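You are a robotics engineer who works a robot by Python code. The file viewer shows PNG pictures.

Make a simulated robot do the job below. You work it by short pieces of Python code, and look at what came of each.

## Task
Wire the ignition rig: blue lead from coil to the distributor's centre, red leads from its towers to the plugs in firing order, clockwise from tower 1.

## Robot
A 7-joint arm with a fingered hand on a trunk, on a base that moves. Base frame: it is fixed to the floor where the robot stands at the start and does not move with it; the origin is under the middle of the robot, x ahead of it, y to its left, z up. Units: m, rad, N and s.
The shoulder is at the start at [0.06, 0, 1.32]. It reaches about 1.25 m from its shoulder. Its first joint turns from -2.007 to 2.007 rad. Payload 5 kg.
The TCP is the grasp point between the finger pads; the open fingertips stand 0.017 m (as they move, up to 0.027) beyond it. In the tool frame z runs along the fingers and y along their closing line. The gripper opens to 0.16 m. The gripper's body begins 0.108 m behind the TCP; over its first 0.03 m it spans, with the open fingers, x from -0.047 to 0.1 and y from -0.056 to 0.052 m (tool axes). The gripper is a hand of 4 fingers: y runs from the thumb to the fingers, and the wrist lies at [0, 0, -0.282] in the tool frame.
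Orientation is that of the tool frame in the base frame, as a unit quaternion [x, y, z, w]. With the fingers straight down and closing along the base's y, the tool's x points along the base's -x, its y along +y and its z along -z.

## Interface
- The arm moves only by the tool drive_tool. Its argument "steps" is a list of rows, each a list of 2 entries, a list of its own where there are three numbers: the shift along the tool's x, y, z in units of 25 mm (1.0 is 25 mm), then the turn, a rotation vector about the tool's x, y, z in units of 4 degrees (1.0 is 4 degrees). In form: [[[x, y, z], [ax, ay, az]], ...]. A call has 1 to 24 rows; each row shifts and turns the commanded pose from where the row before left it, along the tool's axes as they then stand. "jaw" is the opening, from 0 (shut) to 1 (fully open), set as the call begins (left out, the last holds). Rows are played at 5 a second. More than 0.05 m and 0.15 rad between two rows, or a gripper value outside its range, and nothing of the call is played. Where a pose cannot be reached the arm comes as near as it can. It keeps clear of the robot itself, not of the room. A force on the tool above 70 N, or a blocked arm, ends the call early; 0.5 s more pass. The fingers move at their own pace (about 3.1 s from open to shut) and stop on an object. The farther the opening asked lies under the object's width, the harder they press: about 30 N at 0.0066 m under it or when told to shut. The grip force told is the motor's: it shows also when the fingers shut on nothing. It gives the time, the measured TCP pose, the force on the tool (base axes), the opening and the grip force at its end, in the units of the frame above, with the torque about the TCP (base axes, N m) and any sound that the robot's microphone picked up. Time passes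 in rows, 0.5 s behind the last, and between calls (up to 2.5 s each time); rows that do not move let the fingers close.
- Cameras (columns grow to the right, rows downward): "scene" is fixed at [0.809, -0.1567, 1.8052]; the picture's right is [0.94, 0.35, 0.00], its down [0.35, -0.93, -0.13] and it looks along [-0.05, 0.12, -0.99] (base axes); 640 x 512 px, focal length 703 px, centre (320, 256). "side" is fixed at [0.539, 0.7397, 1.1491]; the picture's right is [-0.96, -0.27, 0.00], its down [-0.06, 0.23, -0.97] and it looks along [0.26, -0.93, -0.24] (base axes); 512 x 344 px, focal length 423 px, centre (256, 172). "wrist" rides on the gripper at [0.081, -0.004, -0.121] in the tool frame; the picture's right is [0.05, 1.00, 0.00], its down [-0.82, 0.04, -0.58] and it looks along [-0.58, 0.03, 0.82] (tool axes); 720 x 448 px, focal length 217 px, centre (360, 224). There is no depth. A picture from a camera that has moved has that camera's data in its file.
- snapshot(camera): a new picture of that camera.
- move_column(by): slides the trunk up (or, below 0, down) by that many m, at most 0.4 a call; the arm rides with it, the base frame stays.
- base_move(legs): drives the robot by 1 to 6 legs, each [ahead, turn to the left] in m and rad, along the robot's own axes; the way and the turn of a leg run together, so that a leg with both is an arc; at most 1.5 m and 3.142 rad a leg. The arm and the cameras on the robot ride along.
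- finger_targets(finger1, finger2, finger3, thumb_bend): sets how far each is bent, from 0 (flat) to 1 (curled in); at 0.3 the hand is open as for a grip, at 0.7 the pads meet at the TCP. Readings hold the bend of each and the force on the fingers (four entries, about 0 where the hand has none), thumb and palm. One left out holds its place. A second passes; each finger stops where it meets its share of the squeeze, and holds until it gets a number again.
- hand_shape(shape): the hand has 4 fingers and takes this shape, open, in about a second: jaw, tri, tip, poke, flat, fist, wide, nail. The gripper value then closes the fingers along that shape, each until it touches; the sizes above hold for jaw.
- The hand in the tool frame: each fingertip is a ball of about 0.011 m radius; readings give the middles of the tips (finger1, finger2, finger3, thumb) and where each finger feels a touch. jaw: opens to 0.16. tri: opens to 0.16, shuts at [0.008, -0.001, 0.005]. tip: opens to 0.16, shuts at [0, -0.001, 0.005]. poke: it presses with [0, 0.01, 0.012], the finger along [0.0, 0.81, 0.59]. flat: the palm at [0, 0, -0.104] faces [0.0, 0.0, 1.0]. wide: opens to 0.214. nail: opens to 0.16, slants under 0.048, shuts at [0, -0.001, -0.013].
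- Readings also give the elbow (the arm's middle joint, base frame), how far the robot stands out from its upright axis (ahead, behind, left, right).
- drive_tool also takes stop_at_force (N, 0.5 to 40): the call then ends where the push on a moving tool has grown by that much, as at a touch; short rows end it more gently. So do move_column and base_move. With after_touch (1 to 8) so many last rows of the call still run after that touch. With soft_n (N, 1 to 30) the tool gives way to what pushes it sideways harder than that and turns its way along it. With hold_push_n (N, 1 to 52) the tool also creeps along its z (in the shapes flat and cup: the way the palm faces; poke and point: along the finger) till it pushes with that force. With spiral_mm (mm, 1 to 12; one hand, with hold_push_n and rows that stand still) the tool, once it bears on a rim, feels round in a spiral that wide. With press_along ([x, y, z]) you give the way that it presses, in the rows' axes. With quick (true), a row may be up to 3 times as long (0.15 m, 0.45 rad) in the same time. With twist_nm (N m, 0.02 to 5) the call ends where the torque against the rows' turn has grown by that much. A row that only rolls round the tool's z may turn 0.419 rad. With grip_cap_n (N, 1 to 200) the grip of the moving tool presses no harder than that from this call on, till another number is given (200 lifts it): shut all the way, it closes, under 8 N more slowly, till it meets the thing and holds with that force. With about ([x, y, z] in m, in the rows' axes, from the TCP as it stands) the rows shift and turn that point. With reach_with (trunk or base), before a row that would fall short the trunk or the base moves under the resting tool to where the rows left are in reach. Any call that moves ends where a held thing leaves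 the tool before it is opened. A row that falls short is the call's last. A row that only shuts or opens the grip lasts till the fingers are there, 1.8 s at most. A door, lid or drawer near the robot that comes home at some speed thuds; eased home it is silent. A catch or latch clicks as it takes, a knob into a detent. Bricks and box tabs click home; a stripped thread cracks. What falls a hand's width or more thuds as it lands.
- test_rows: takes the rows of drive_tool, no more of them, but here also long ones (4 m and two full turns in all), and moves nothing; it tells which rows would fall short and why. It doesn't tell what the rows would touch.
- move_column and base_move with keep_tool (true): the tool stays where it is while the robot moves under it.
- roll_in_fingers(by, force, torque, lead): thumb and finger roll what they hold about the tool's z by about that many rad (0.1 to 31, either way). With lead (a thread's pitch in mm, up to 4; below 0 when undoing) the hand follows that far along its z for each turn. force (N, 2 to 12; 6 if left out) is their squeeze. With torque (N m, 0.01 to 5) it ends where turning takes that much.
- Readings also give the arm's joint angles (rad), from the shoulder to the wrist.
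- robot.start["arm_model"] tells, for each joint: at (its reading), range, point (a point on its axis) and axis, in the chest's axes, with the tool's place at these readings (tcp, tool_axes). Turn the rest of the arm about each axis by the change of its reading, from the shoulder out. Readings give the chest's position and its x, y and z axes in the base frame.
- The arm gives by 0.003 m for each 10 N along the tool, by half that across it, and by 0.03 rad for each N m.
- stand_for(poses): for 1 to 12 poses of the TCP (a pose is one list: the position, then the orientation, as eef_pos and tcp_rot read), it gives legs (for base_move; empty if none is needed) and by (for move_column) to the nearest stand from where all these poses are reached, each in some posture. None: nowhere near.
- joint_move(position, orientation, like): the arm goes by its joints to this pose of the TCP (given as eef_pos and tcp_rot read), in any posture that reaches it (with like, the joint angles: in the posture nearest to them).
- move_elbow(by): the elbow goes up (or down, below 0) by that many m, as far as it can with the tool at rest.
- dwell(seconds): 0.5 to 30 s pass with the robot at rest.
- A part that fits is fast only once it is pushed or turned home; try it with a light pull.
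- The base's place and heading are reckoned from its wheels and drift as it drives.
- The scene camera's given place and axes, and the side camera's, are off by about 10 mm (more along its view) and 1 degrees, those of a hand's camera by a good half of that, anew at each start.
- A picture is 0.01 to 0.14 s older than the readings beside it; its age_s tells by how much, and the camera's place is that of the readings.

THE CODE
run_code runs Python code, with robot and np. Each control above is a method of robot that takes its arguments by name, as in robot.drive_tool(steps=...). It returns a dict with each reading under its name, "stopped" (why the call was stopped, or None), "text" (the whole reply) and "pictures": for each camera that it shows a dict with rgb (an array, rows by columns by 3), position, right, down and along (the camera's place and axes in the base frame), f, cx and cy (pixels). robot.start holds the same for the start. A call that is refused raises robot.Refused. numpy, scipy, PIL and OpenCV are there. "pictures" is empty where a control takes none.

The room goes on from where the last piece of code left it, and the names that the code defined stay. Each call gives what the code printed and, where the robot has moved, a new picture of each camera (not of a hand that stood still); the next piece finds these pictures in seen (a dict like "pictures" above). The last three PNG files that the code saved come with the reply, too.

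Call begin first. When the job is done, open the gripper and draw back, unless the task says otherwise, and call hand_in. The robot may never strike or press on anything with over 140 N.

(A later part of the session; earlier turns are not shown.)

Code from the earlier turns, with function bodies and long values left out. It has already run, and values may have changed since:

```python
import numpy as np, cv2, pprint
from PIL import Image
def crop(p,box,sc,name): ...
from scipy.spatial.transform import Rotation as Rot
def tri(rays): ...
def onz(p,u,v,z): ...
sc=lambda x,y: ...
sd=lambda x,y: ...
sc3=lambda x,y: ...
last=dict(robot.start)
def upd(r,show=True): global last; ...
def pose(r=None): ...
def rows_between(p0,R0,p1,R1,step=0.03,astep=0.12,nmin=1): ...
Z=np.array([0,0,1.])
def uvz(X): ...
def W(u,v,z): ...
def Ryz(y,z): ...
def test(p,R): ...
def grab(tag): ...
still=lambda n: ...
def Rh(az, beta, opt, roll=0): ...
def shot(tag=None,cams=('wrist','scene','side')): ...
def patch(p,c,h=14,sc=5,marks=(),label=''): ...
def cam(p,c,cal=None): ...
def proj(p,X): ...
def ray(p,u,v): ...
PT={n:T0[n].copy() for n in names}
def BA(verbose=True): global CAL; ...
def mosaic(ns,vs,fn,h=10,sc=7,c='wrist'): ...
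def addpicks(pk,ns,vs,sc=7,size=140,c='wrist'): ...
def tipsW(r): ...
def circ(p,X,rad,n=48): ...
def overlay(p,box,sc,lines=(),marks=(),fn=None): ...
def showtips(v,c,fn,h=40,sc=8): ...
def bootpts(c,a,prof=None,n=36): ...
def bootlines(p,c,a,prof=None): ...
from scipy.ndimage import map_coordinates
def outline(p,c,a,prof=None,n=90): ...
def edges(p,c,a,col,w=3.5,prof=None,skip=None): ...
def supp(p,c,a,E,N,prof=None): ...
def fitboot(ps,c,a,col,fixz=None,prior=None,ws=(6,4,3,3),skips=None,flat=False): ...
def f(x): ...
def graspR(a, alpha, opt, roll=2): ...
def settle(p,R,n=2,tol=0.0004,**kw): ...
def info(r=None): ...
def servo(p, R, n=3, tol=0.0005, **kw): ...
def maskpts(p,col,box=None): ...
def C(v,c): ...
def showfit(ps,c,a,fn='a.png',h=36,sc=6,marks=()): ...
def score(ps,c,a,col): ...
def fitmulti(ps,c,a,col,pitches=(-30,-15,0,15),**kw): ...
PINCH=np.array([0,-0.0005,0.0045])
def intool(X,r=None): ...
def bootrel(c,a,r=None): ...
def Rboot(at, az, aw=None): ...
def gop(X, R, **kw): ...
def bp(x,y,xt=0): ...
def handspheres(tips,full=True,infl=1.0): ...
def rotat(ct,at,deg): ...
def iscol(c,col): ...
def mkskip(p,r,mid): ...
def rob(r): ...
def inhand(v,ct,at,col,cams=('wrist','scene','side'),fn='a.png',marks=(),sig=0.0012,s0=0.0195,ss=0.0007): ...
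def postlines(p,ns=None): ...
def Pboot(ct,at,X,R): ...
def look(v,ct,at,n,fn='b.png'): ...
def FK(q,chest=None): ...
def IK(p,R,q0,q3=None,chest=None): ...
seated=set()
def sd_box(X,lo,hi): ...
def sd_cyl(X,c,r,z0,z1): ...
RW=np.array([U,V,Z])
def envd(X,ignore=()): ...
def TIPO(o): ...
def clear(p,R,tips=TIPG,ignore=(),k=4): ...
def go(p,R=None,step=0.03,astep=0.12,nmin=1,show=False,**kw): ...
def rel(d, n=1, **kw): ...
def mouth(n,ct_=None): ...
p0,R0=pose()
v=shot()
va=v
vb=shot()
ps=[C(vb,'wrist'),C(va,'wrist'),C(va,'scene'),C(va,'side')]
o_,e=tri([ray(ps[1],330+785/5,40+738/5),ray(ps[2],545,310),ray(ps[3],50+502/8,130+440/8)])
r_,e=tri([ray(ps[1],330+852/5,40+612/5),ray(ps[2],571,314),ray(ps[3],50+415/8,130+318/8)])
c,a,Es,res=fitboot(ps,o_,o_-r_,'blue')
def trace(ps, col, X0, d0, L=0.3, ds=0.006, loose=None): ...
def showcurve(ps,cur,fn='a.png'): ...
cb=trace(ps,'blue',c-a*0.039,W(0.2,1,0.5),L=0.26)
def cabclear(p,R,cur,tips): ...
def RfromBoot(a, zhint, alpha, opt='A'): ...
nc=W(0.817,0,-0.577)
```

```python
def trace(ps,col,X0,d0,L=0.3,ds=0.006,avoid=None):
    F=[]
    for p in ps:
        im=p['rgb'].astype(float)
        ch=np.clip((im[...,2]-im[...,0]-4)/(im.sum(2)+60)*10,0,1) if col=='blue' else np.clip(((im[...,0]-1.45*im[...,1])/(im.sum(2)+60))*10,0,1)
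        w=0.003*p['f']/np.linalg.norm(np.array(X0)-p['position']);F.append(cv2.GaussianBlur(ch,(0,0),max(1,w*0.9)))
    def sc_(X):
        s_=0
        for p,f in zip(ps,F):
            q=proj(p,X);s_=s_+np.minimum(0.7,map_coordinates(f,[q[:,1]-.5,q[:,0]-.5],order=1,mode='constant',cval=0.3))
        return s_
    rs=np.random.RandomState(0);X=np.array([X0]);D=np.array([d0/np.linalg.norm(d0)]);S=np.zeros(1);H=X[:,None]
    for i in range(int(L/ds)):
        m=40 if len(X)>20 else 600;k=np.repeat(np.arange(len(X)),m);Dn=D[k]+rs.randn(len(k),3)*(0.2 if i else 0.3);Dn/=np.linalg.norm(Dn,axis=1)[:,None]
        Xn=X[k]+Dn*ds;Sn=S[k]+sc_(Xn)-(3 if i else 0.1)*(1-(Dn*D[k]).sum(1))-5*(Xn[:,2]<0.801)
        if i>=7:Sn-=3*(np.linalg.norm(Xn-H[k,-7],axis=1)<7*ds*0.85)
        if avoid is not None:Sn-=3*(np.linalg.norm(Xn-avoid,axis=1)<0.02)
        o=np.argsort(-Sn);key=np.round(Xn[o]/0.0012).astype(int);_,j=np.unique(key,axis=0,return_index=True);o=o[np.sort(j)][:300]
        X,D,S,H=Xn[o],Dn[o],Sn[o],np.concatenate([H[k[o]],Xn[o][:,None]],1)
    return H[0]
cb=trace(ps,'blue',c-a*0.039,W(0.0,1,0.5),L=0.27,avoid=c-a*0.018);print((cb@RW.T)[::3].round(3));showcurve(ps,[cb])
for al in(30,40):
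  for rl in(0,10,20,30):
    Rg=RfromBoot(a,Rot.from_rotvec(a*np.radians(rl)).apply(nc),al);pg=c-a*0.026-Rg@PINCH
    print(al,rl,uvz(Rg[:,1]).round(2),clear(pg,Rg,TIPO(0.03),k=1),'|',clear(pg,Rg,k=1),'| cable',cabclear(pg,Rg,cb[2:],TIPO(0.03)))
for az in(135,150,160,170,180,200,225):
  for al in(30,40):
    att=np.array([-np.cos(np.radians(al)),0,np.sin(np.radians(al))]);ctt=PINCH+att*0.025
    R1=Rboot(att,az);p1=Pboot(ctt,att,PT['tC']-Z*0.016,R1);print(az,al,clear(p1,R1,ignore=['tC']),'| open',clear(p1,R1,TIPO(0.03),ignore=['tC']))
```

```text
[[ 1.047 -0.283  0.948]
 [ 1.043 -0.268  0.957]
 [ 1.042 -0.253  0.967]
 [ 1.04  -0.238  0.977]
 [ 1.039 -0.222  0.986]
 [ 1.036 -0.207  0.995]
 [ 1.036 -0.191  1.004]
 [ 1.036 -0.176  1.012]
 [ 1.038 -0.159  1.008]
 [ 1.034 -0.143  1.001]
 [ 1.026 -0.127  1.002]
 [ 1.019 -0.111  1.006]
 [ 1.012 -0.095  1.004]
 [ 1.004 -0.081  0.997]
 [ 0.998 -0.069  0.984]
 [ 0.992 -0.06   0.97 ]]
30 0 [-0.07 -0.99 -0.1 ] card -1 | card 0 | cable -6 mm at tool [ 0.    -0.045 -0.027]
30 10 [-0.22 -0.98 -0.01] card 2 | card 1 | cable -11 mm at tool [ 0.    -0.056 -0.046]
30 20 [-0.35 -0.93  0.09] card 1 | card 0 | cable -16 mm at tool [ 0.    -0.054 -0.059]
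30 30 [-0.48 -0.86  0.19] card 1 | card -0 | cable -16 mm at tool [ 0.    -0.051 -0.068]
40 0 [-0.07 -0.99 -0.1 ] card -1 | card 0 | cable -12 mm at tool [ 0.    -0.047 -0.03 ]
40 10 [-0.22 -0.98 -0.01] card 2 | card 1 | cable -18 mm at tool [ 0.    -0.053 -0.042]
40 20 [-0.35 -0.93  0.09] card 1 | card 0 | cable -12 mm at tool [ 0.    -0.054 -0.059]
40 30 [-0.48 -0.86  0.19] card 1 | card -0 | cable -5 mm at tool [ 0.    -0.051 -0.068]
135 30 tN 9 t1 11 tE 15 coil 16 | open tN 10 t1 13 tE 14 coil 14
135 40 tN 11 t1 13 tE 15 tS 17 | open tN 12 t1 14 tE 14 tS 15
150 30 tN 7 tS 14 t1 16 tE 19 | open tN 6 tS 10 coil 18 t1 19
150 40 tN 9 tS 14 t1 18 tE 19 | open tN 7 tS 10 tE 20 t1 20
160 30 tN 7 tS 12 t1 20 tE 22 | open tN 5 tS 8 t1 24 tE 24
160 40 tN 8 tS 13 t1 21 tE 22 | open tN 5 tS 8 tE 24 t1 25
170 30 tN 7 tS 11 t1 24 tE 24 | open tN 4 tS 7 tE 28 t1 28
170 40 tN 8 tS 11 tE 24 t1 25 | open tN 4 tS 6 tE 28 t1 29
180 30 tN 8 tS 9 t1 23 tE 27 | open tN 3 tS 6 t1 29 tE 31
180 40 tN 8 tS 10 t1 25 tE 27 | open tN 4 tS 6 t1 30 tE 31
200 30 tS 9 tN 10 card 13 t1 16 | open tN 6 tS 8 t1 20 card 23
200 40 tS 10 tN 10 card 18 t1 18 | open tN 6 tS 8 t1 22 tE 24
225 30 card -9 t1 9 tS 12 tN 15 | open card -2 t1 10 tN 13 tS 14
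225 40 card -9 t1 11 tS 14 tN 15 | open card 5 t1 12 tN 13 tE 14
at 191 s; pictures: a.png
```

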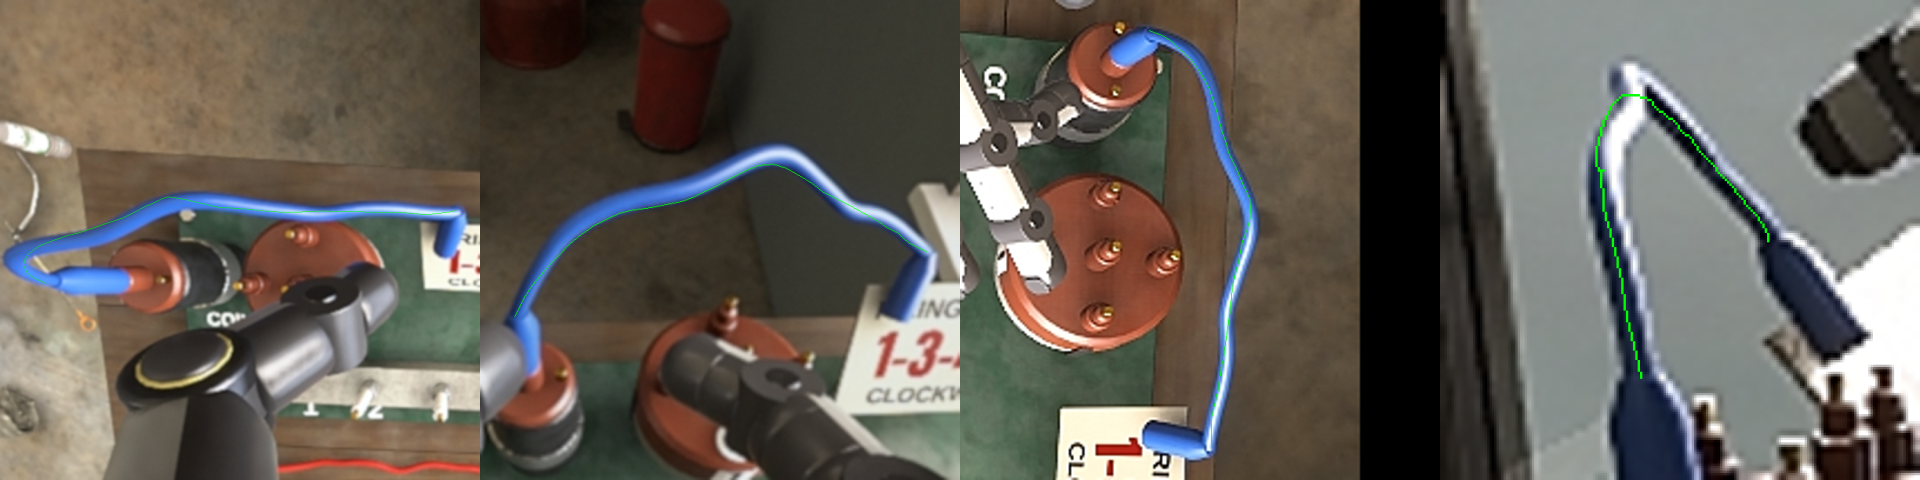

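```python
for al in(15,20,25):
  for rl in(0,5,10):
    Rg=RfromBoot(a,Rot.from_rotvec(a*np.radians(rl)).apply(nc),al);pg=c-a*0.026-Rg@PINCH
    print(al,rl,uvz(Rg[:,1]).round(2),clear(pg,Rg,TIPO(0.03),k=1),'|',clear(pg,Rg,k=1),'| cable',cabclear(pg,Rg,cb[2:],TIPO(0.03)))
for az in(150,160,170,180,195):
  for al in(15,20):
    att=np.array([-np.cos(np.radians(al)),0,np.sin(np.radians(al))]);ctt=PINCH+att*0.024
    R1=Rboot(att,az);p1=Pboot(ctt,att,PT['tC']-Z*0.016,R1);print(az,al,clear(p1,R1,ignore=['tC']),'| open',clear(p1,R1,TIPO(0.03),ignore=['tC']))
```

```text
15 0 [-0.07 -0.99 -0.1 ] card -1 | card 0 | cable 1 mm at tool [ 0.    -0.04  -0.019]
15 5 [-0.15 -0.99 -0.06] card 0 | card 1 | cable 1 mm at tool [ 0.    -0.042 -0.023]
15 10 [-0.22 -0.98 -0.01] card 2 | card 1 | cable 1 mm at tool [ 0.    -0.045 -0.027]
20 0 [-0.07 -0.99 -0.1 ] card -1 | card 0 | cable -1 mm at tool [ 0.    -0.04  -0.019]
20 5 [-0.15 -0.99 -0.06] card 0 | card 1 | cable -2 mm at tool [ 0.    -0.045 -0.027]
20 10 [-0.22 -0.98 -0.01] card 2 | card 1 | cable -2 mm at tool [ 0.    -0.053 -0.042]
25 0 [-0.07 -0.99 -0.1 ] card -1 | card 0 | cable -3 mm at tool [ 0.    -0.042 -0.023]
25 5 [-0.15 -0.99 -0.06] card 0 | card 1 | cable -5 mm at tool [ 0.    -0.047 -0.03 ]
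25 10 [-0.22 -0.98 -0.01] card 2 | card 1 | cable -7 mm at tool [ 0.    -0.053 -0.042]
150 15 tN 3 t1 13 tS 14 p2 15 | open tN 3 tS 10 p2 15 p3 15
150 20 tN 4 tS 14 t1 14 tE 19 | open tN 4 tS 10 coil 16 p3 17
160 15 tN 3 tS 11 t1 17 p2 18 | open tN 2 tS 7 p2 18 t1 22
160 20 tN 4 tS 12 t1 18 tE 21 | open tN 3 tS 7 t1 22 tE 23
170 15 tN 4 tS 9 p2 20 t1 22 | open tN 2 tS 6 p2 21 t1 27
170 20 tN 5 tS 9 t1 22 tE 24 | open tN 3 tS 6 t1 27 tE 27
180 15 tN 6 tS 7 t1 20 p2 24 | open tN 2 tS 5 p2 25 t1 26
180 20 tN 6 tS 7 t1 21 tE 26 | open tN 2 tS 5 t1 26 tE 31
195 15 tS 5 tN 8 card 11 t1 13 | open tN 4 tS 5 t1 18 card 23
195 20 tS 6 tN 9 card 14 t1 15 | open tN 4 tS 6 t1 19 tE 25
at 191 s; pictures: none, as the robot has not moved
```

```python
def plan(c,a,zh,al,s_,opt='A'):
    R=RfromBoot(a,zh,al,opt);return c-a*s_-R@PINCH,R
zh=Rot.from_rotvec(a*np.radians(10)).apply(nc)
pg,Rg=plan(c,a,zh,18,0.026)
go(pg-Rg[:,2]*0.05,Rg,step=0.02,jaw=0.19);info()
go(pg-Rg[:,2]*0.025,Rg,step=0.01);info();print(last['joint angles'],last['elbow'])
vc=shot()
c1,a1,Es,res=fitboot([C(vc,'wrist'),C(vb,'wrist'),C(vc,'side')],c,a,'blue');print(uvz(c1),uvz(a1),res)
bootrel(c,a);bootrel(c1,a1)
showfit([C(vc,'wrist'),C(vc,'side')],c1,a1,h=50)
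```

```text
uvz [ 1.0072 -0.2746  0.9779] F [-0.13 -0.48  0.7 ] open 0.0293 grip 0.2 ff [0.0, 0.0, 0.0, 0.0, 0.0, 0.0] touch None tips [0.0011, 0.0251, 0.0057] [-0.0005, -0.0273, 0.0045] 
  uvz [ 1.0222 -0.2787  0.9581] F [0.11 0.39 0.1 ] open 0.0293 grip 0.0 ff [0.0, 0.0, 0.1, 0.0, 0.0, 0.1] touch None tips [0.0011, 0.0251, 0.0057] [-0.0005, -0.0273, 0.0045] 
[-0.044, 0.974, -0.077, 1.695, -0.419, -0.206, 1.991] [0.6339, 0.0176, 1.5705]
[ 1.0248 -0.2777  0.9174] [-0.5889  0.1392 -0.7961] [0.25, 0.62, 0.36]
  boot in tool [-0.026  -0.0012  0.0363] [-0.9514 -0.0008  0.3081] s=34.5 mm off y -0.7, outward 22.3 mm alpha 17.9
  boot in tool [-0.0254 -0.0013  0.0342] [-0.9673 -0.0038  0.2536] s=32.1 mm off y -0.7, outward 22.3 mm alpha 14.7
at 194 s; pictures: scene, wrist, side, a.png
```

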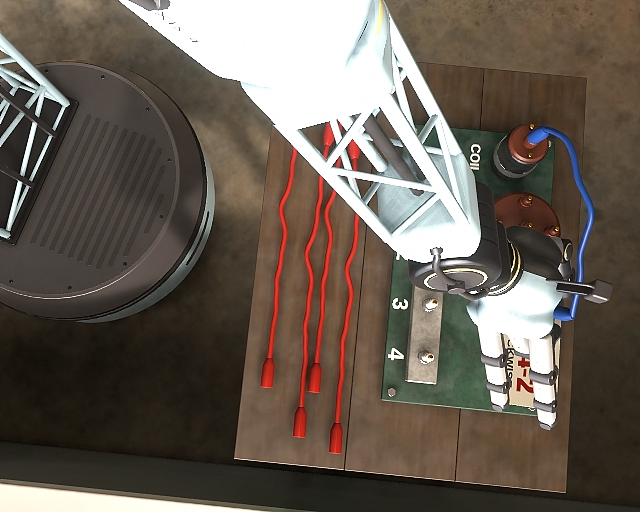

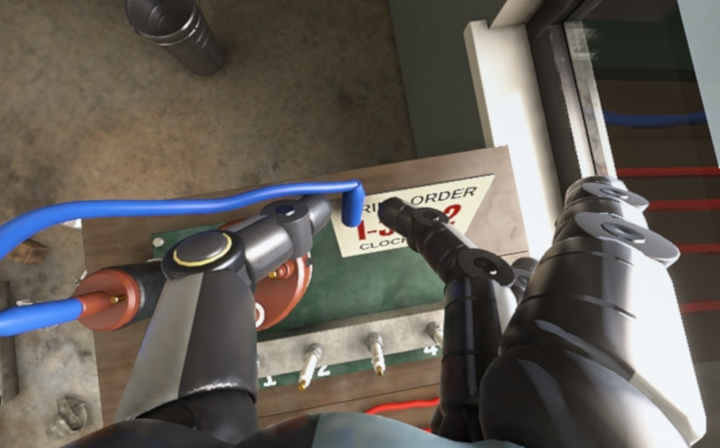

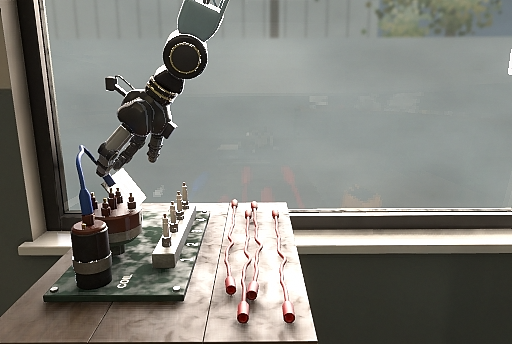

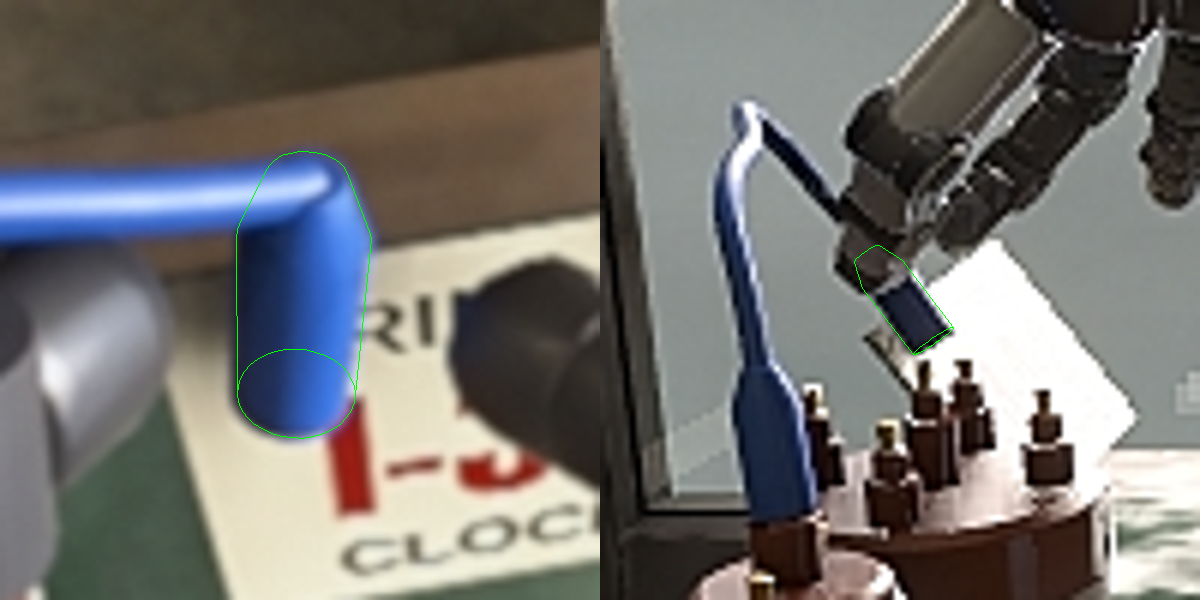

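```python
c=(c+c1)/2;a=(a+a1)/2;a/=np.linalg.norm(a)
pg,Rg=plan(c,a,zh,18,0.0255)
go(pg,Rg,step=0.003,stop_at_force=2.5);info()
vd=shot();info()
c1,a1,Es,res=fitboot([C(vd,'wrist'),C(vb,'wrist'),C(va,'side')],c,a,'blue');print(uvz(c1),uvz(a1),res)
bootrel(c,a);bootrel(c1,a1)
p,R=pose();showfit([C(vd,'wrist'),C(vd,'side')],c1,a1,h=50,marks=[p+R@PINCH])
```

```text
uvz [ 1.0344 -0.2797  0.9429] F [ 0.43 -0.32 -0.6 ] open 0.0293 grip 0.1 ff [0.0, 0.0, 0.0, 0.1, 0.1, 0.1] touch None tips [0.0011, 0.0251, 0.0057] [-0.0005, -0.0273, 0.0045] 
  uvz [ 1.0348 -0.2798  0.9425] F [0.31 0.01 0.08] open 0.0293 grip 0.1 ff [0.1, 0.0, 0.0, 0.0, 0.1, 0.0] touch None tips [0.0011, 0.0251, 0.0057] [-0.0005, -0.0273, 0.0045] 
[ 1.0243 -0.2766  0.9158] [-0.5783  0.1649 -0.799 ] [0.34, 0.62, 0.56]
  boot in tool [-0.0234  0.0002  0.0152] [-0.9515 -0.0043  0.3077] s=25.5 mm off y 0.8, outward 2.9 mm alpha 17.9
  boot in tool [-0.0247 -0.0008  0.015 ] [-0.9578 -0.0329  0.2856] s=26.6 mm off y 0.6, outward 3.0 mm alpha 16.6
at 197 s; pictures: scene, wrist, side, a.png
```

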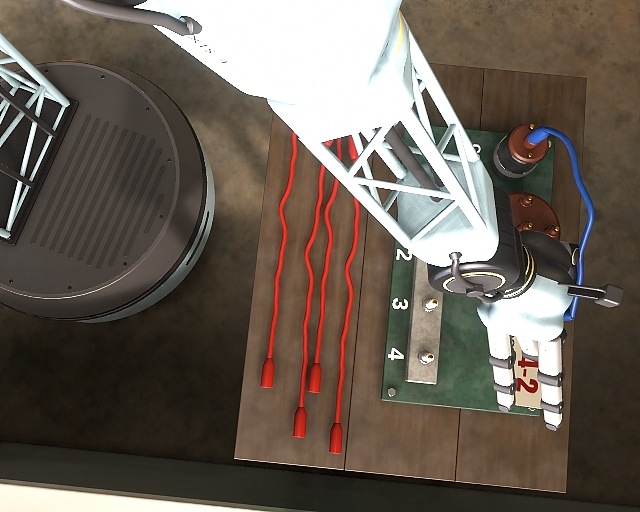

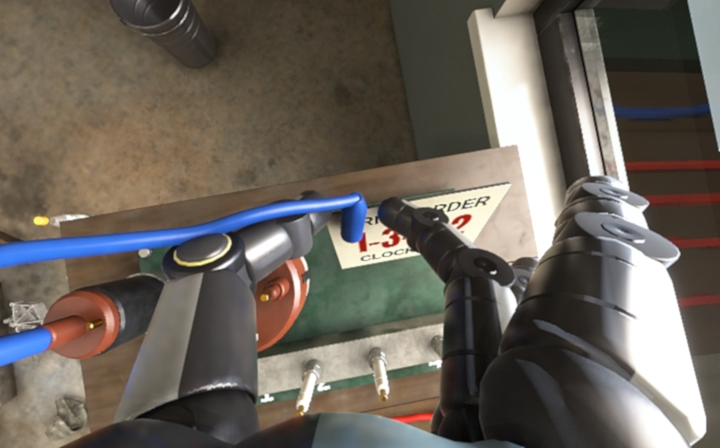

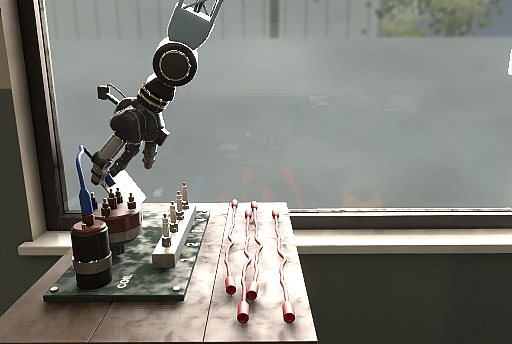

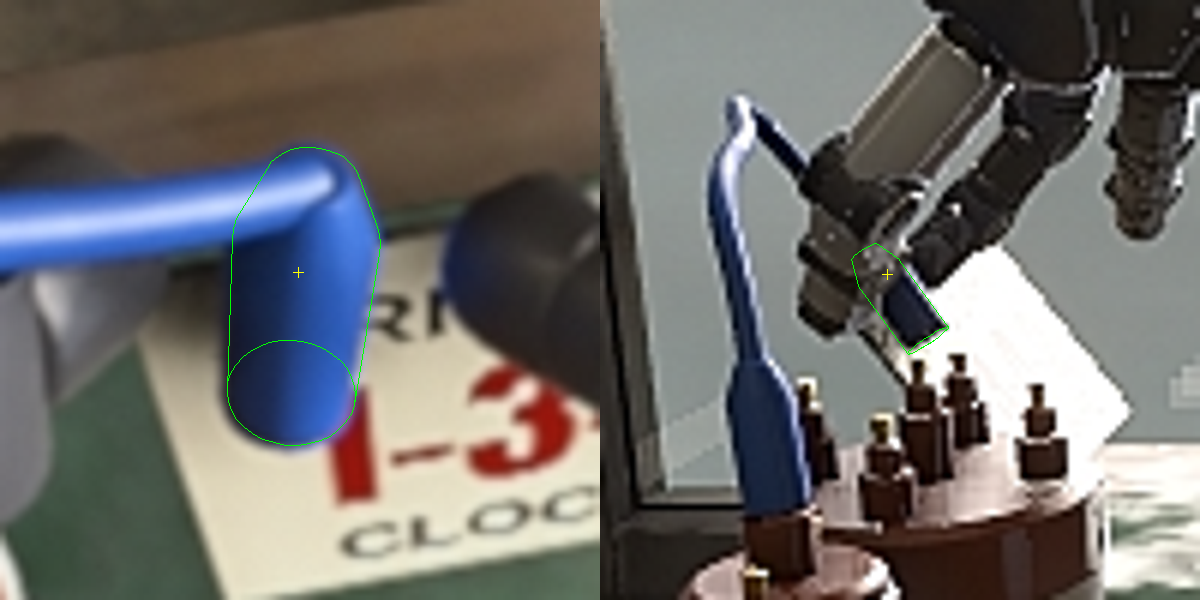

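```python
n_=zh-a*(zh@a);n_/=np.linalg.norm(n_)
rel(n_*0.003+a*0.001+Rg[:,1]*0.0004,3,stop_at_force=2.5,tail=still(1));info();bootrel(c,a);bootrel(c1,a1)
ve=shot(cams=('wrist',))
upd(robot.drive_tool(steps=still(8),jaw=0.04,grip_cap_n=8),False);info()
vf=shot();info()
Image.fromarray(np.hstack([overlay(x['wrist'],(305,165,405,265),6) for x in(ve,vf)])).save('b.png')
ct,at=inhand(vf,*bootrel(c1,a1),'blue',s0=0.025,ss=0.002,cams=('wrist','side'))
```

```text
uvz [ 1.0344 -0.2823  0.9415] F [-0.75  1.04  0.7 ] open 0.0295 grip 0.0 ff [0.0, 1.6, 0.1, 0.0, 0.0, 0.0] touch [None, [-0.0015, 0.0232, 0.0185], None, None] tips [0.0001, 0.0259, 0.0051] [-0.0005, -0.0273, 0.0045] stopped in row 4: the force on the tool changed by as much as was asked; the commanded pose now lies on the row's line, as far along as the tool got
  boot in tool [-0.0229 -0.0025  0.0142] [-0.9515 -0.0054  0.3077] s=24.8 mm off y -1.8, outward 2.2 mm alpha 17.9
  boot in tool [-0.0242 -0.0034  0.0141] [-0.9577 -0.034   0.2856] s=26.0 mm off y -2.1, outward 2.3 mm alpha 16.6
  uvz [ 1.034  -0.2821  0.9421] F [-2.26 -0.94  2.6 ] open 0.0124 grip 7.4 ff [0.1, 10.1, 0.0, 0.0, 6.7, 0.0] touch [None, [-0.0009, 0.0116, 0.0082], None, [0.0001, -0.008, 0.0065]] tips [-0.0008, 0.0177, 0.0062] [-0.0002, -0.0179, 0.0042] 
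  uvz [ 1.034  -0.2821  0.9421] F [-2.38 -1.03  2.49] open 0.0124 grip 8.7 ff [0.0, 10.1, 0.1, 0.0, 6.6, 0.1] touch [None, [-0.0007, 0.0101, 0.0094], None, [0.0, -0.0082, 0.0064]] tips [-0.0008, 0.0177, 0.0062] [-0.0002, -0.0179, 0.0042] 
  boot in tool [-0.0243 -0.0033  0.0148] [-0.9577 -0.034   0.2856] s=26.3 mm off y -1.9, outward 2.9 mm alpha 16.6
  n [33, 16] [0.3, 0.48] world [ 1.0239 -0.2828  0.9164] [-0.4844 -0.0196 -0.8746] fixed-cam shift [0.0013 0.0002 0.0008]
  boot in tool [-0.0231  0.0029  0.0149] [-0.8964  0.1249  0.4254] s=25.5 mm off y 0.2, outward -0.5 mm alpha 25.2
at 202 s; pictures: scene, wrist, side, b.png, a.png
```

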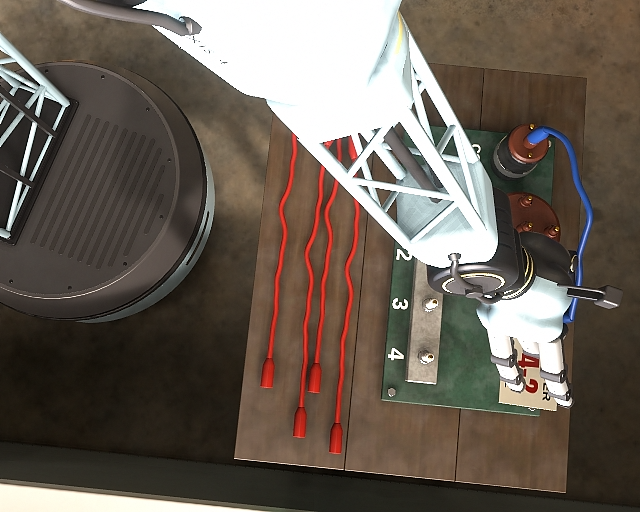

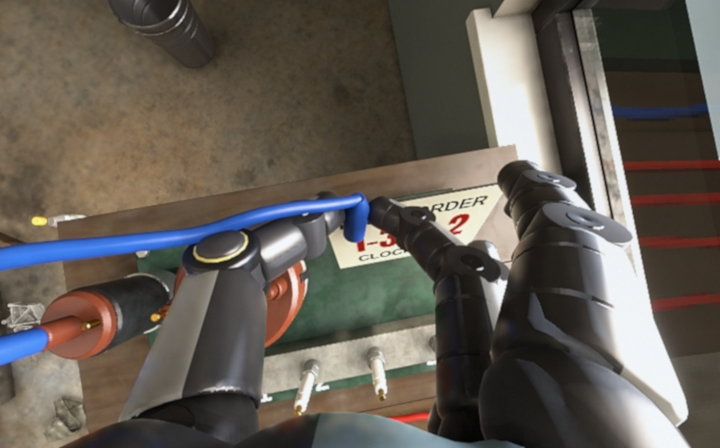

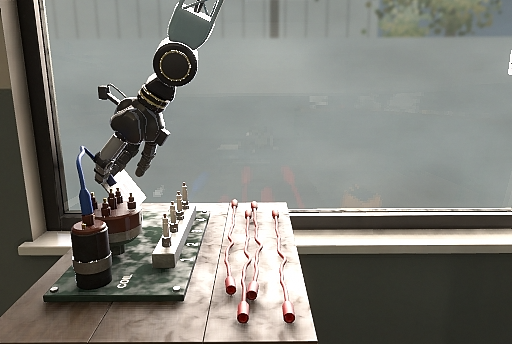

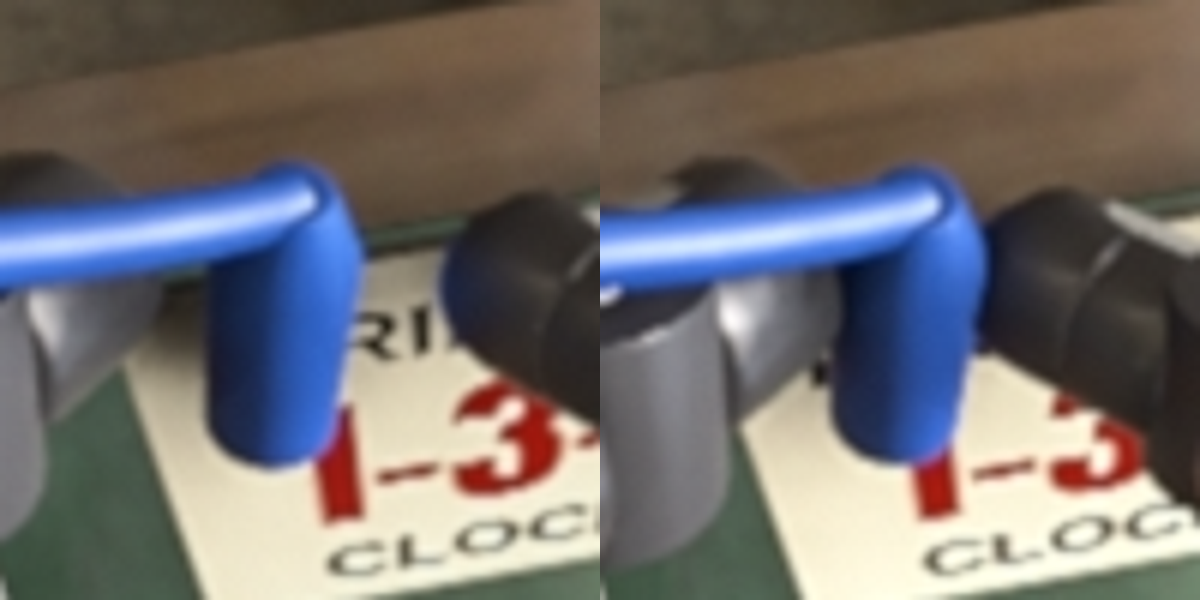

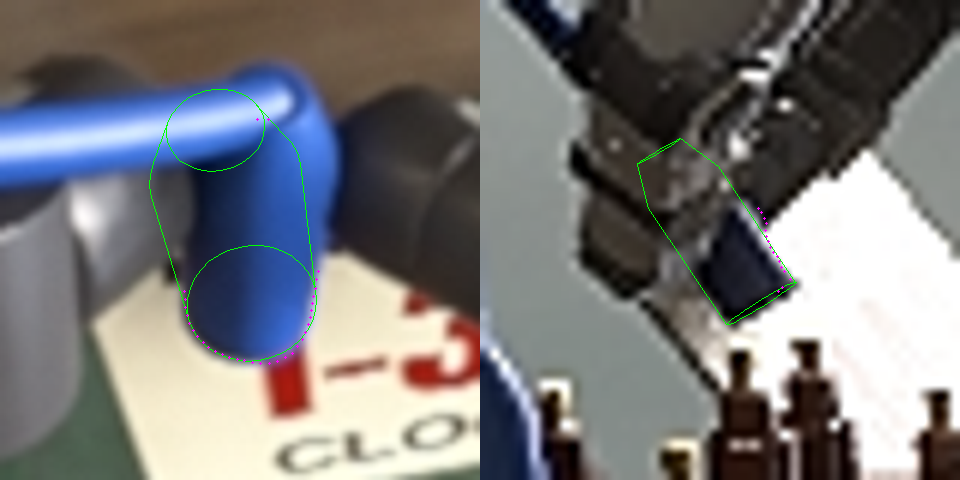

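```python
rel(-n_*0.012,4);info()
upd(robot.drive_tool(steps=still(4),jaw=0.0,grip_cap_n=25),False);info()
vf=shot();info()
at0=np.array([-0.955,-0.02,0.295]);ct0=PINCH+at0*0.026+np.array([0.295,0,0.955])*0.0025
ct,at=inhand(vf,ct0,at0,'blue',s0=0.026,ss=0.001,sig=0.003,cams=('wrist','side'))
```

```text
uvz [ 1.0259 -0.2795  0.948 ] F [0.16 0.58 0.4 ] open 0.012 grip 8.3 ff [0.0, 7.3, 0.0, 0.0, 7.3, 0.0] touch [None, [0.0003, 0.0088, 0.006], None, [0.0005, -0.0079, 0.0049]] tips [0.0005, 0.0159, 0.0063] [-0.0002, -0.0179, 0.0042] 
  uvz [ 1.0258 -0.2794  0.9476] F [-0.05 -0.32  0.25] open 0.0119 grip 24.7 ff [0.1, 22.7, 0.1, 0.0, 22.6, 0.0] touch [None, [-0.0005, 0.0081, 0.0055], None, [0.0011, -0.0064, 0.0046]] tips [0.0005, 0.0159, 0.0063] [-0.0002, -0.0171, 0.0029] 
  uvz [ 1.0258 -0.2794  0.9477] F [-0.01  0.08 -0.02] open 0.0119 grip 25.3 ff [0.0, 22.7, 0.1, 0.1, 22.5, 0.0] touch [None, [-0.0003, 0.0087, 0.0056], None, [-0.0005, -0.0087, 0.0035]] tips [0.0005, 0.0159, 0.0063] [-0.0002, -0.0171, 0.0029] 
  n [42, 11] [0.17, 0.17] world [ 1.015  -0.2793  0.9214] [-0.6023  0.1365 -0.7865] fixed-cam shift [-0.0006 -0.0003  0.0004]
  boot in tool [-0.0242  0.0023  0.0149] [-0.9641  0.0001  0.2654] s=26.1 mm off y 2.8, outward 3.6 mm alpha 15.4
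at 204 s; pictures: scene, wrist, side, a.png
```

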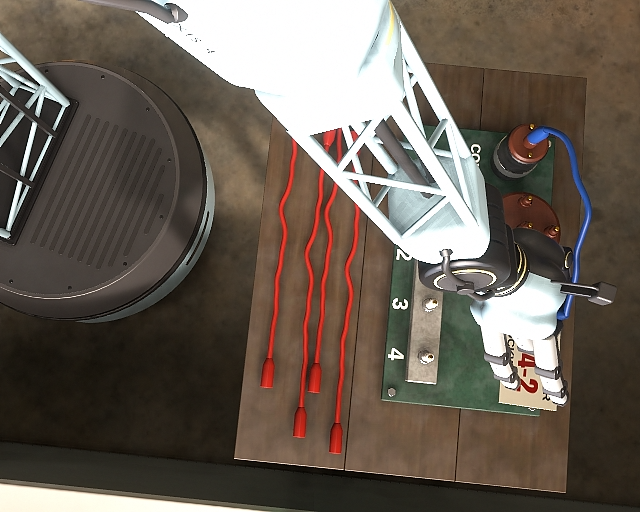

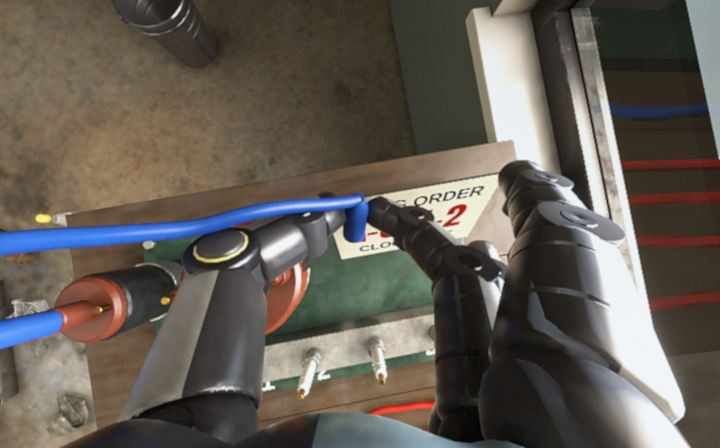

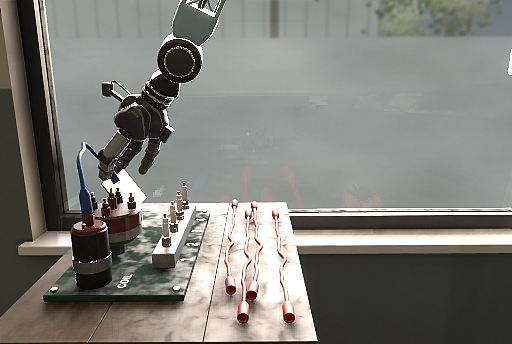

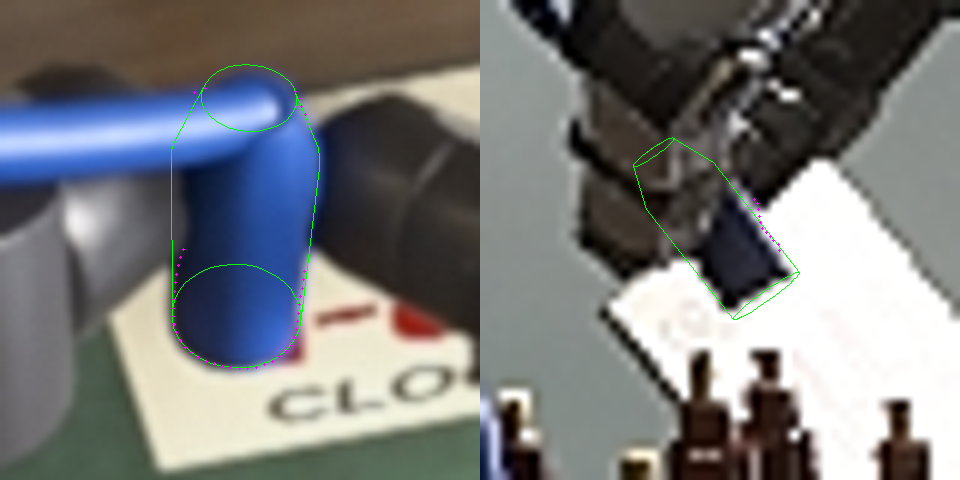

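```python
at=np.array([at[0],-0.03,at[2]]);at/=np.linalg.norm(at)
R1=Rboot(at,180)
go(Pboot(ct,at,W(1.0,-0.255,0.96),R1),R1,step=0.015,astep=0.09);info()
va=shot(cams=('scene','side'))
go(Pboot(ct,at,PT['tC']+Z*0.02,R1),R1,step=0.012);info()
v=shot();print(last['joint angles'],last['elbow'])
ct,at=inhand(v,ct,at,'blue',s0=0.026,ss=0.001,sig=0.003);look(v,ct,at,'tC')
```

```text
uvz [ 0.9921 -0.2522  0.9873] F [-0.12 -1.94 -0.4 ] open 0.0119 grip 24.4 ff [0.1, 22.7, 0.1, 0.0, 22.4, 0.0] touch [None, [-0.0003, 0.0075, 0.0051], None, [0.0005, -0.0083, 0.004]] tips [0.0005, 0.0159, 0.0063] [-0.0002, -0.0171, 0.0029] 
  uvz [ 0.9808 -0.1716  0.9823] F [-0.68 -0.96  0.6 ] open 0.0119 grip 25.0 ff [0.1, 22.8, 0.1, 0.0, 22.4, 0.1] touch [None, [0.0004, 0.0079, 0.0047], None, [0.0003, -0.0073, 0.003]] tips [0.0005, 0.0159, 0.0063] [-0.0002, -0.0171, 0.0029] 
[-0.155, 1.101, -0.126, 1.997, -0.201, -1.276, 1.663] [0.6632, 0.0649, 1.5122]
  n [52, 27, 0] [0.18, 0.15, None] world [ 0.988  -0.1746  0.9552] [ 0.0005 -0.0045 -1.    ] fixed-cam shift [ 0.0002 -0.0001  0.    ]
  boot in tool [-0.0241  0.0023  0.014 ] [-0.9631 -0.0268  0.2678] s=25.7 mm off y 3.5, outward 2.7 mm alpha 15.5
  mouth - bead (uvz, mm) [-3.   0.2 18.4] axis [ 0.0005 -0.0045 -1.    ]
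at 209 s; pictures: scene, wrist, side, a.png, b.png
```

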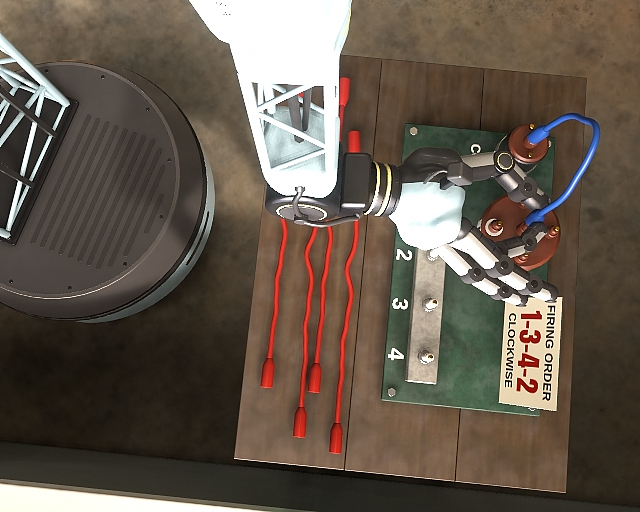

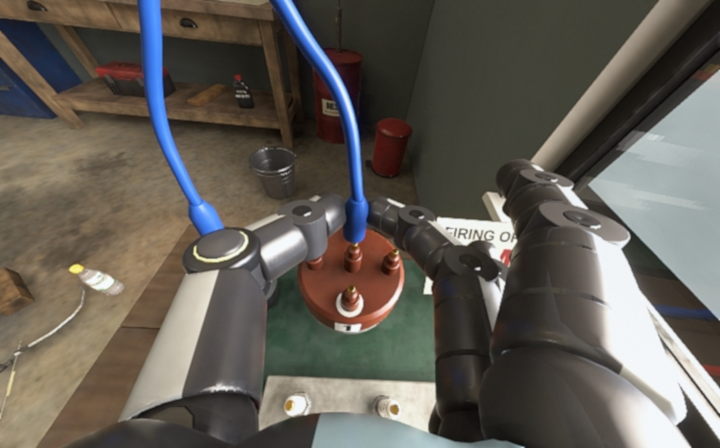

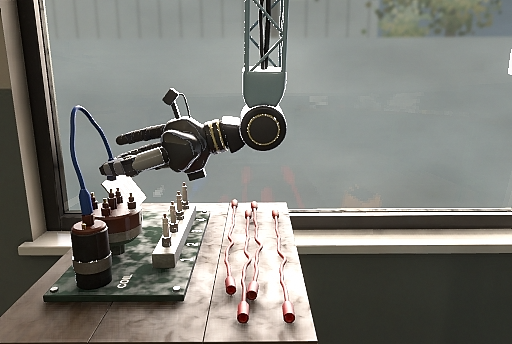

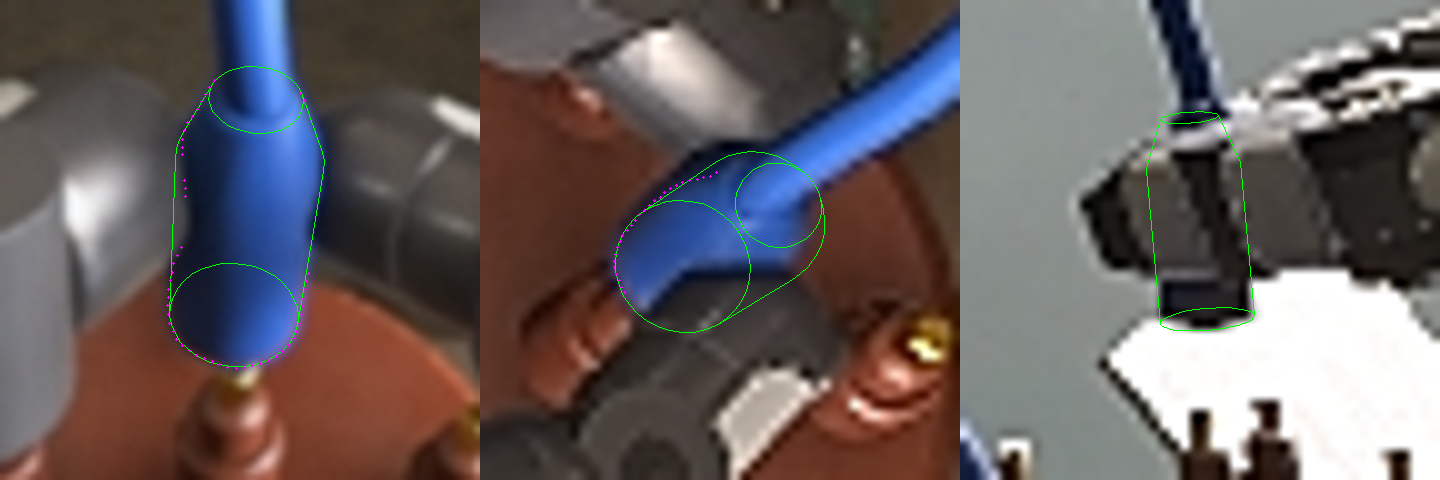

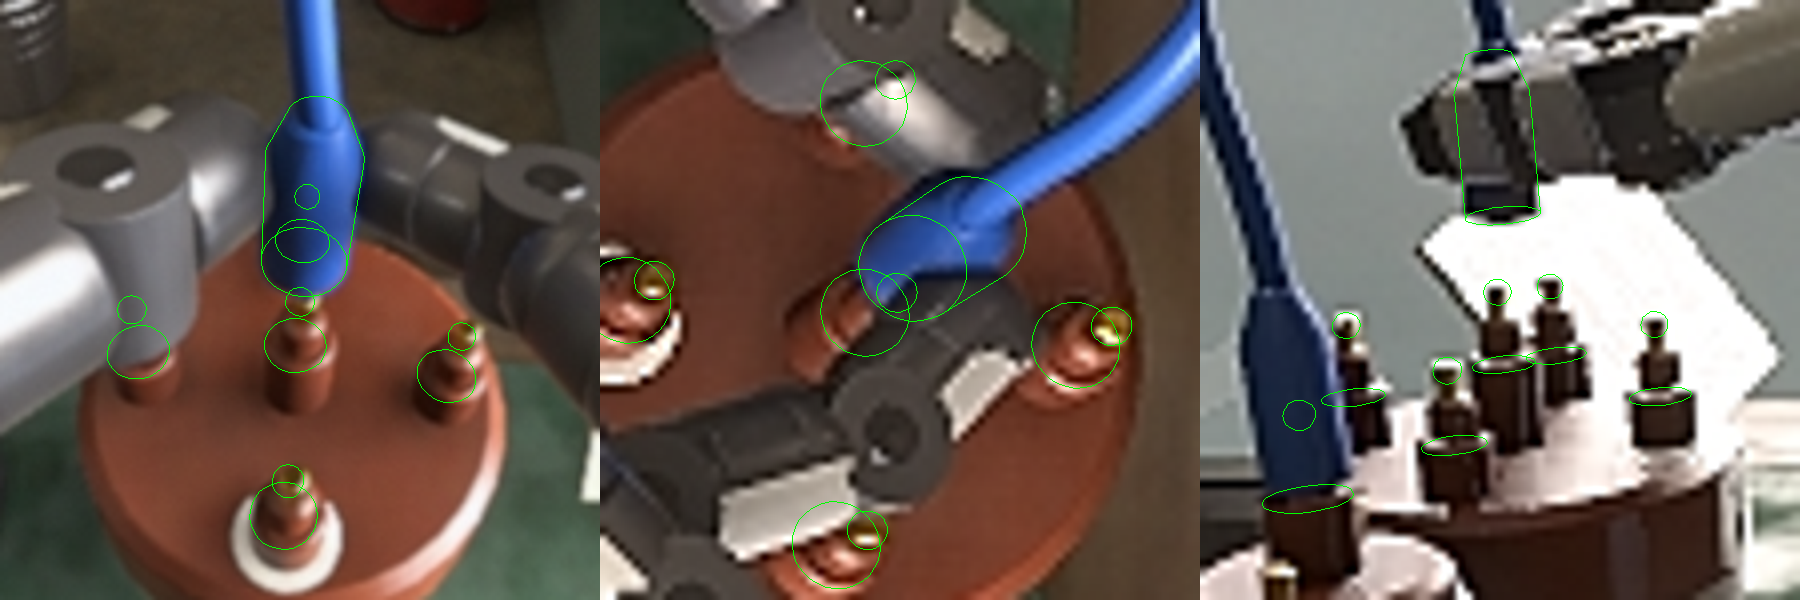

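```python
rel(W(0.0022,-0.0014,-0.012),4);info();mouth('tC')
v=shot()
ct,at=inhand(v,ct,at,'blue',s0=0.026,ss=0.001,sig=0.003,fn=None);look(v,ct,at,'tC')
```

```text
uvz [ 0.9861 -0.1724  0.9714] F [-0.3  -0.33  0.1 ] open 0.012 grip 25.5 ff [0.0, 23.0, 0.1, 0.0, 22.5, 0.0] touch [None, [0.0, 0.0084, 0.0053], None, [0.0009, -0.0079, 0.0046]] tips [0.0005, 0.0159, 0.0063] [0.0009, -0.0171, 0.0046] 
  mouth - bead [ 2.2 -0.7  7.7]
  n [38, 30, 0] [0.06, 0.15, None] world [ 0.9915 -0.1747  0.9445] [-0.0093 -0.0009 -1.    ] fixed-cam shift [-0.0001 -0.0006 -0.0002]
  boot in tool [-0.025   0.0015  0.0126] [-0.9656 -0.0305  0.2584] s=26.1 mm off y 2.8, outward 1.4 mm alpha 15.0
  mouth - bead (uvz, mm) [0.6 0.1 7.7] axis [-0.0093 -0.0009 -1.    ]
at 211 s; pictures: scene, wrist, side, b.png
```

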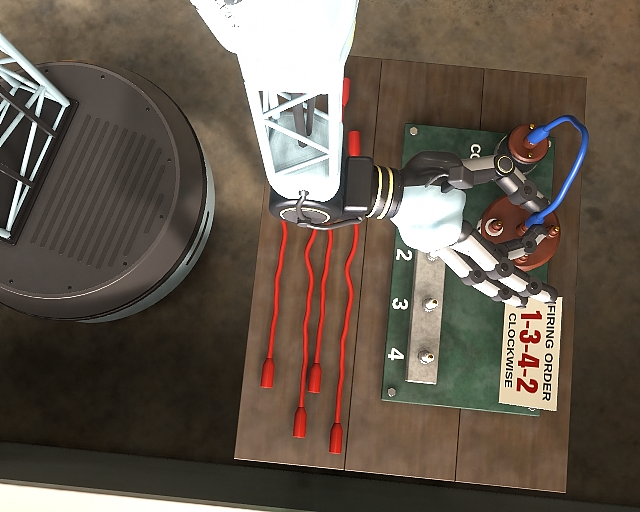

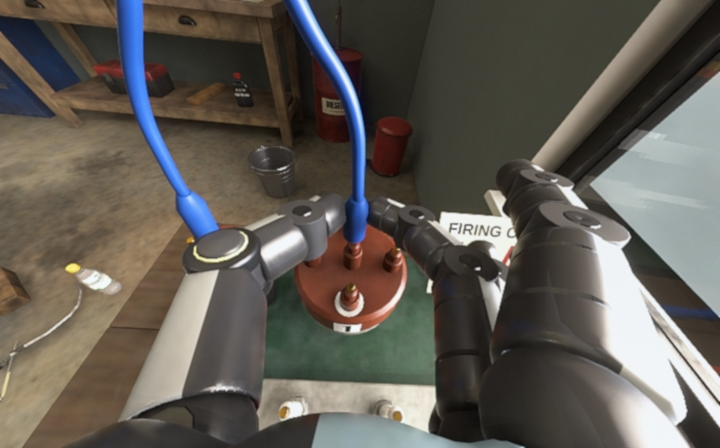

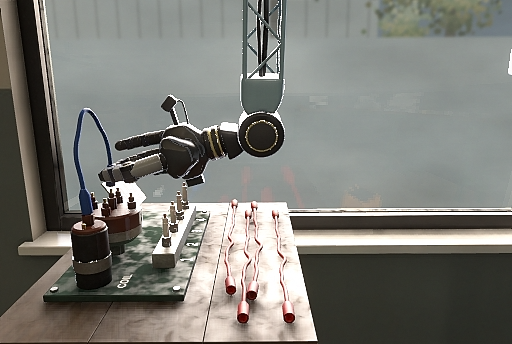

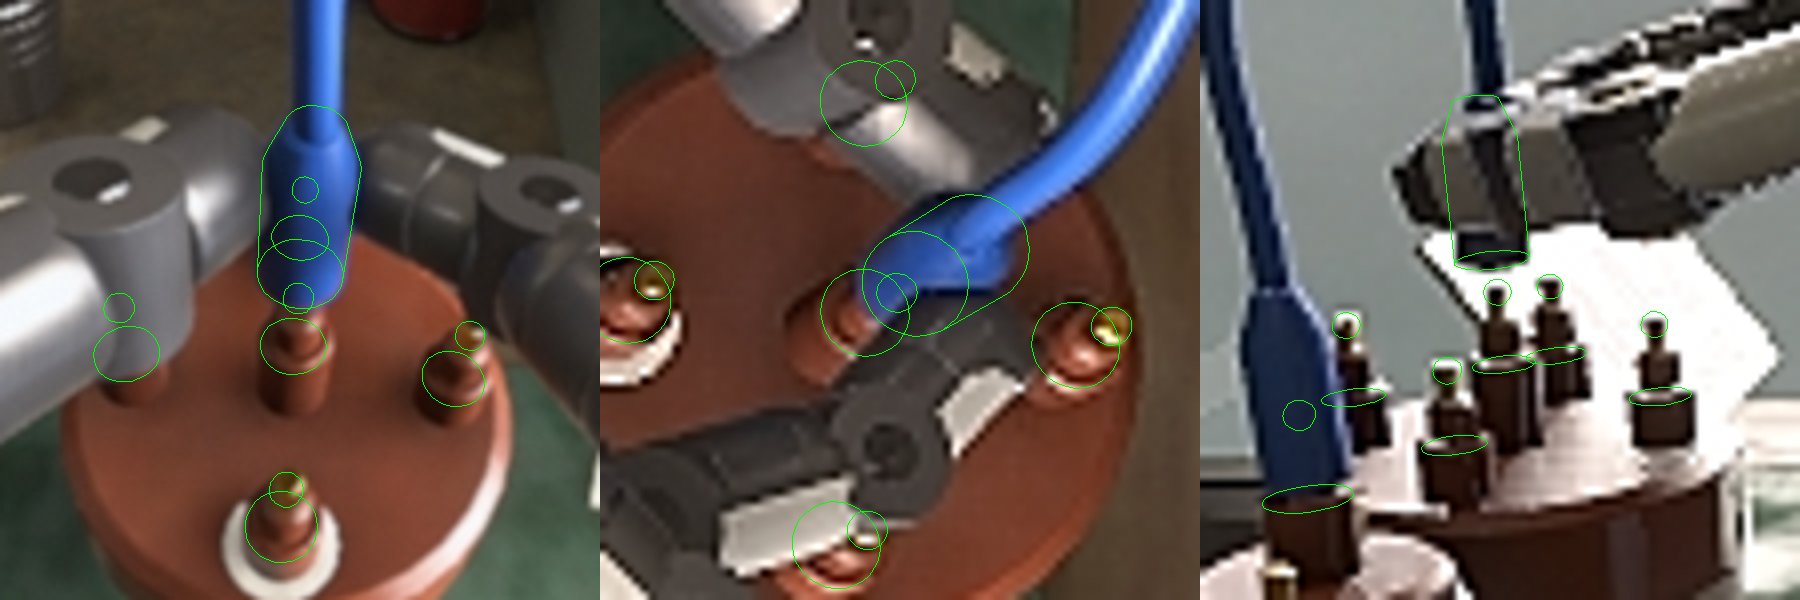

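```python
def depth(n):
    p0,R0=pose();return (p0+R0@ct-PT[n])[2]
def push(n,f1=6,f2=18):
    rel(W(0,0,-(depth(n)+0.014)),max(4,int((depth(n)+0.014)/0.0015)),stop_at_force=f1);info();mouth(n)
    if depth(n)>-0.005: print('  not entered');return False
    rel(W(0,0,-(depth(n)+0.022)),14,stop_at_force=f2);info();mouth(n)
    return True
push('tC')
v=shot();info()
ct,at=inhand(v,ct,at,'blue',s0=0.026,ss=0.001,sig=0.003,fn=None);look(v,ct,at,'tC')
```

```text
uvz [ 0.9848 -0.1739  0.9535] F [-0.04  0.22  0.6 ] open 0.012 grip 25.2 ff [0.0, 23.0, 0.1, 0.0, 22.8, 0.0] touch [None, [0.0002, 0.0073, 0.005], None, [0.0002, -0.0077, 0.0035]] tips [0.0005, 0.0159, 0.0063] [0.0009, -0.0171, 0.0046] stopped in row 14: the force on the tool changed by as much as was asked; the commanded pose now lies on the row's line, as far along as the tool got
  mouth - bead [ -0.7  -1.4 -10.7]
  >> heard snap
  uvz [ 0.985  -0.1733  0.9494] F [-0.04  1.36 15.4 ] open 0.012 grip 24.9 ff [0.0, 22.7, 0.0, 0.0, 24.8, 0.0] touch [None, [-0.0002, 0.008, 0.0048], None, [0.0001, -0.0076, 0.0037]] tips [-0.0001, 0.0153, 0.0063] [0.0009, -0.0171, 0.0046] 
   heard snap
  mouth - bead [ -0.2  -0.7 -14.8]
  uvz [ 0.9851 -0.1733  0.9493] F [ 0.98  2.64 14.84] open 0.0119 grip 25.5 ff [0.1, 22.6, 0.0, 0.1, 24.8, 0.0] touch [None, [0.0, 0.0075, 0.0058], None, [0.0002, -0.008, 0.0044]] tips [-0.0001, 0.0153, 0.0063] [0.0009, -0.0171, 0.0046] 
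  n [43, 31, 8] [0.14, 0.27, 0.33] world [ 0.9913 -0.176   0.9219] [-0.0124  0.0119 -0.9999] fixed-cam shift [ 0.0004 -0.0009 -0.0007]
  boot in tool [-0.0249  0.0019  0.0131] [-0.9684 -0.0432  0.2456] s=26.1 mm off y 3.5, outward 2.2 mm alpha 14.2
  mouth - bead (uvz, mm) [  0.4  -1.2 -14.9] axis [-0.0124  0.0119 -0.9999]
at 218 s; pictures: scene, wrist, side, b.png
```

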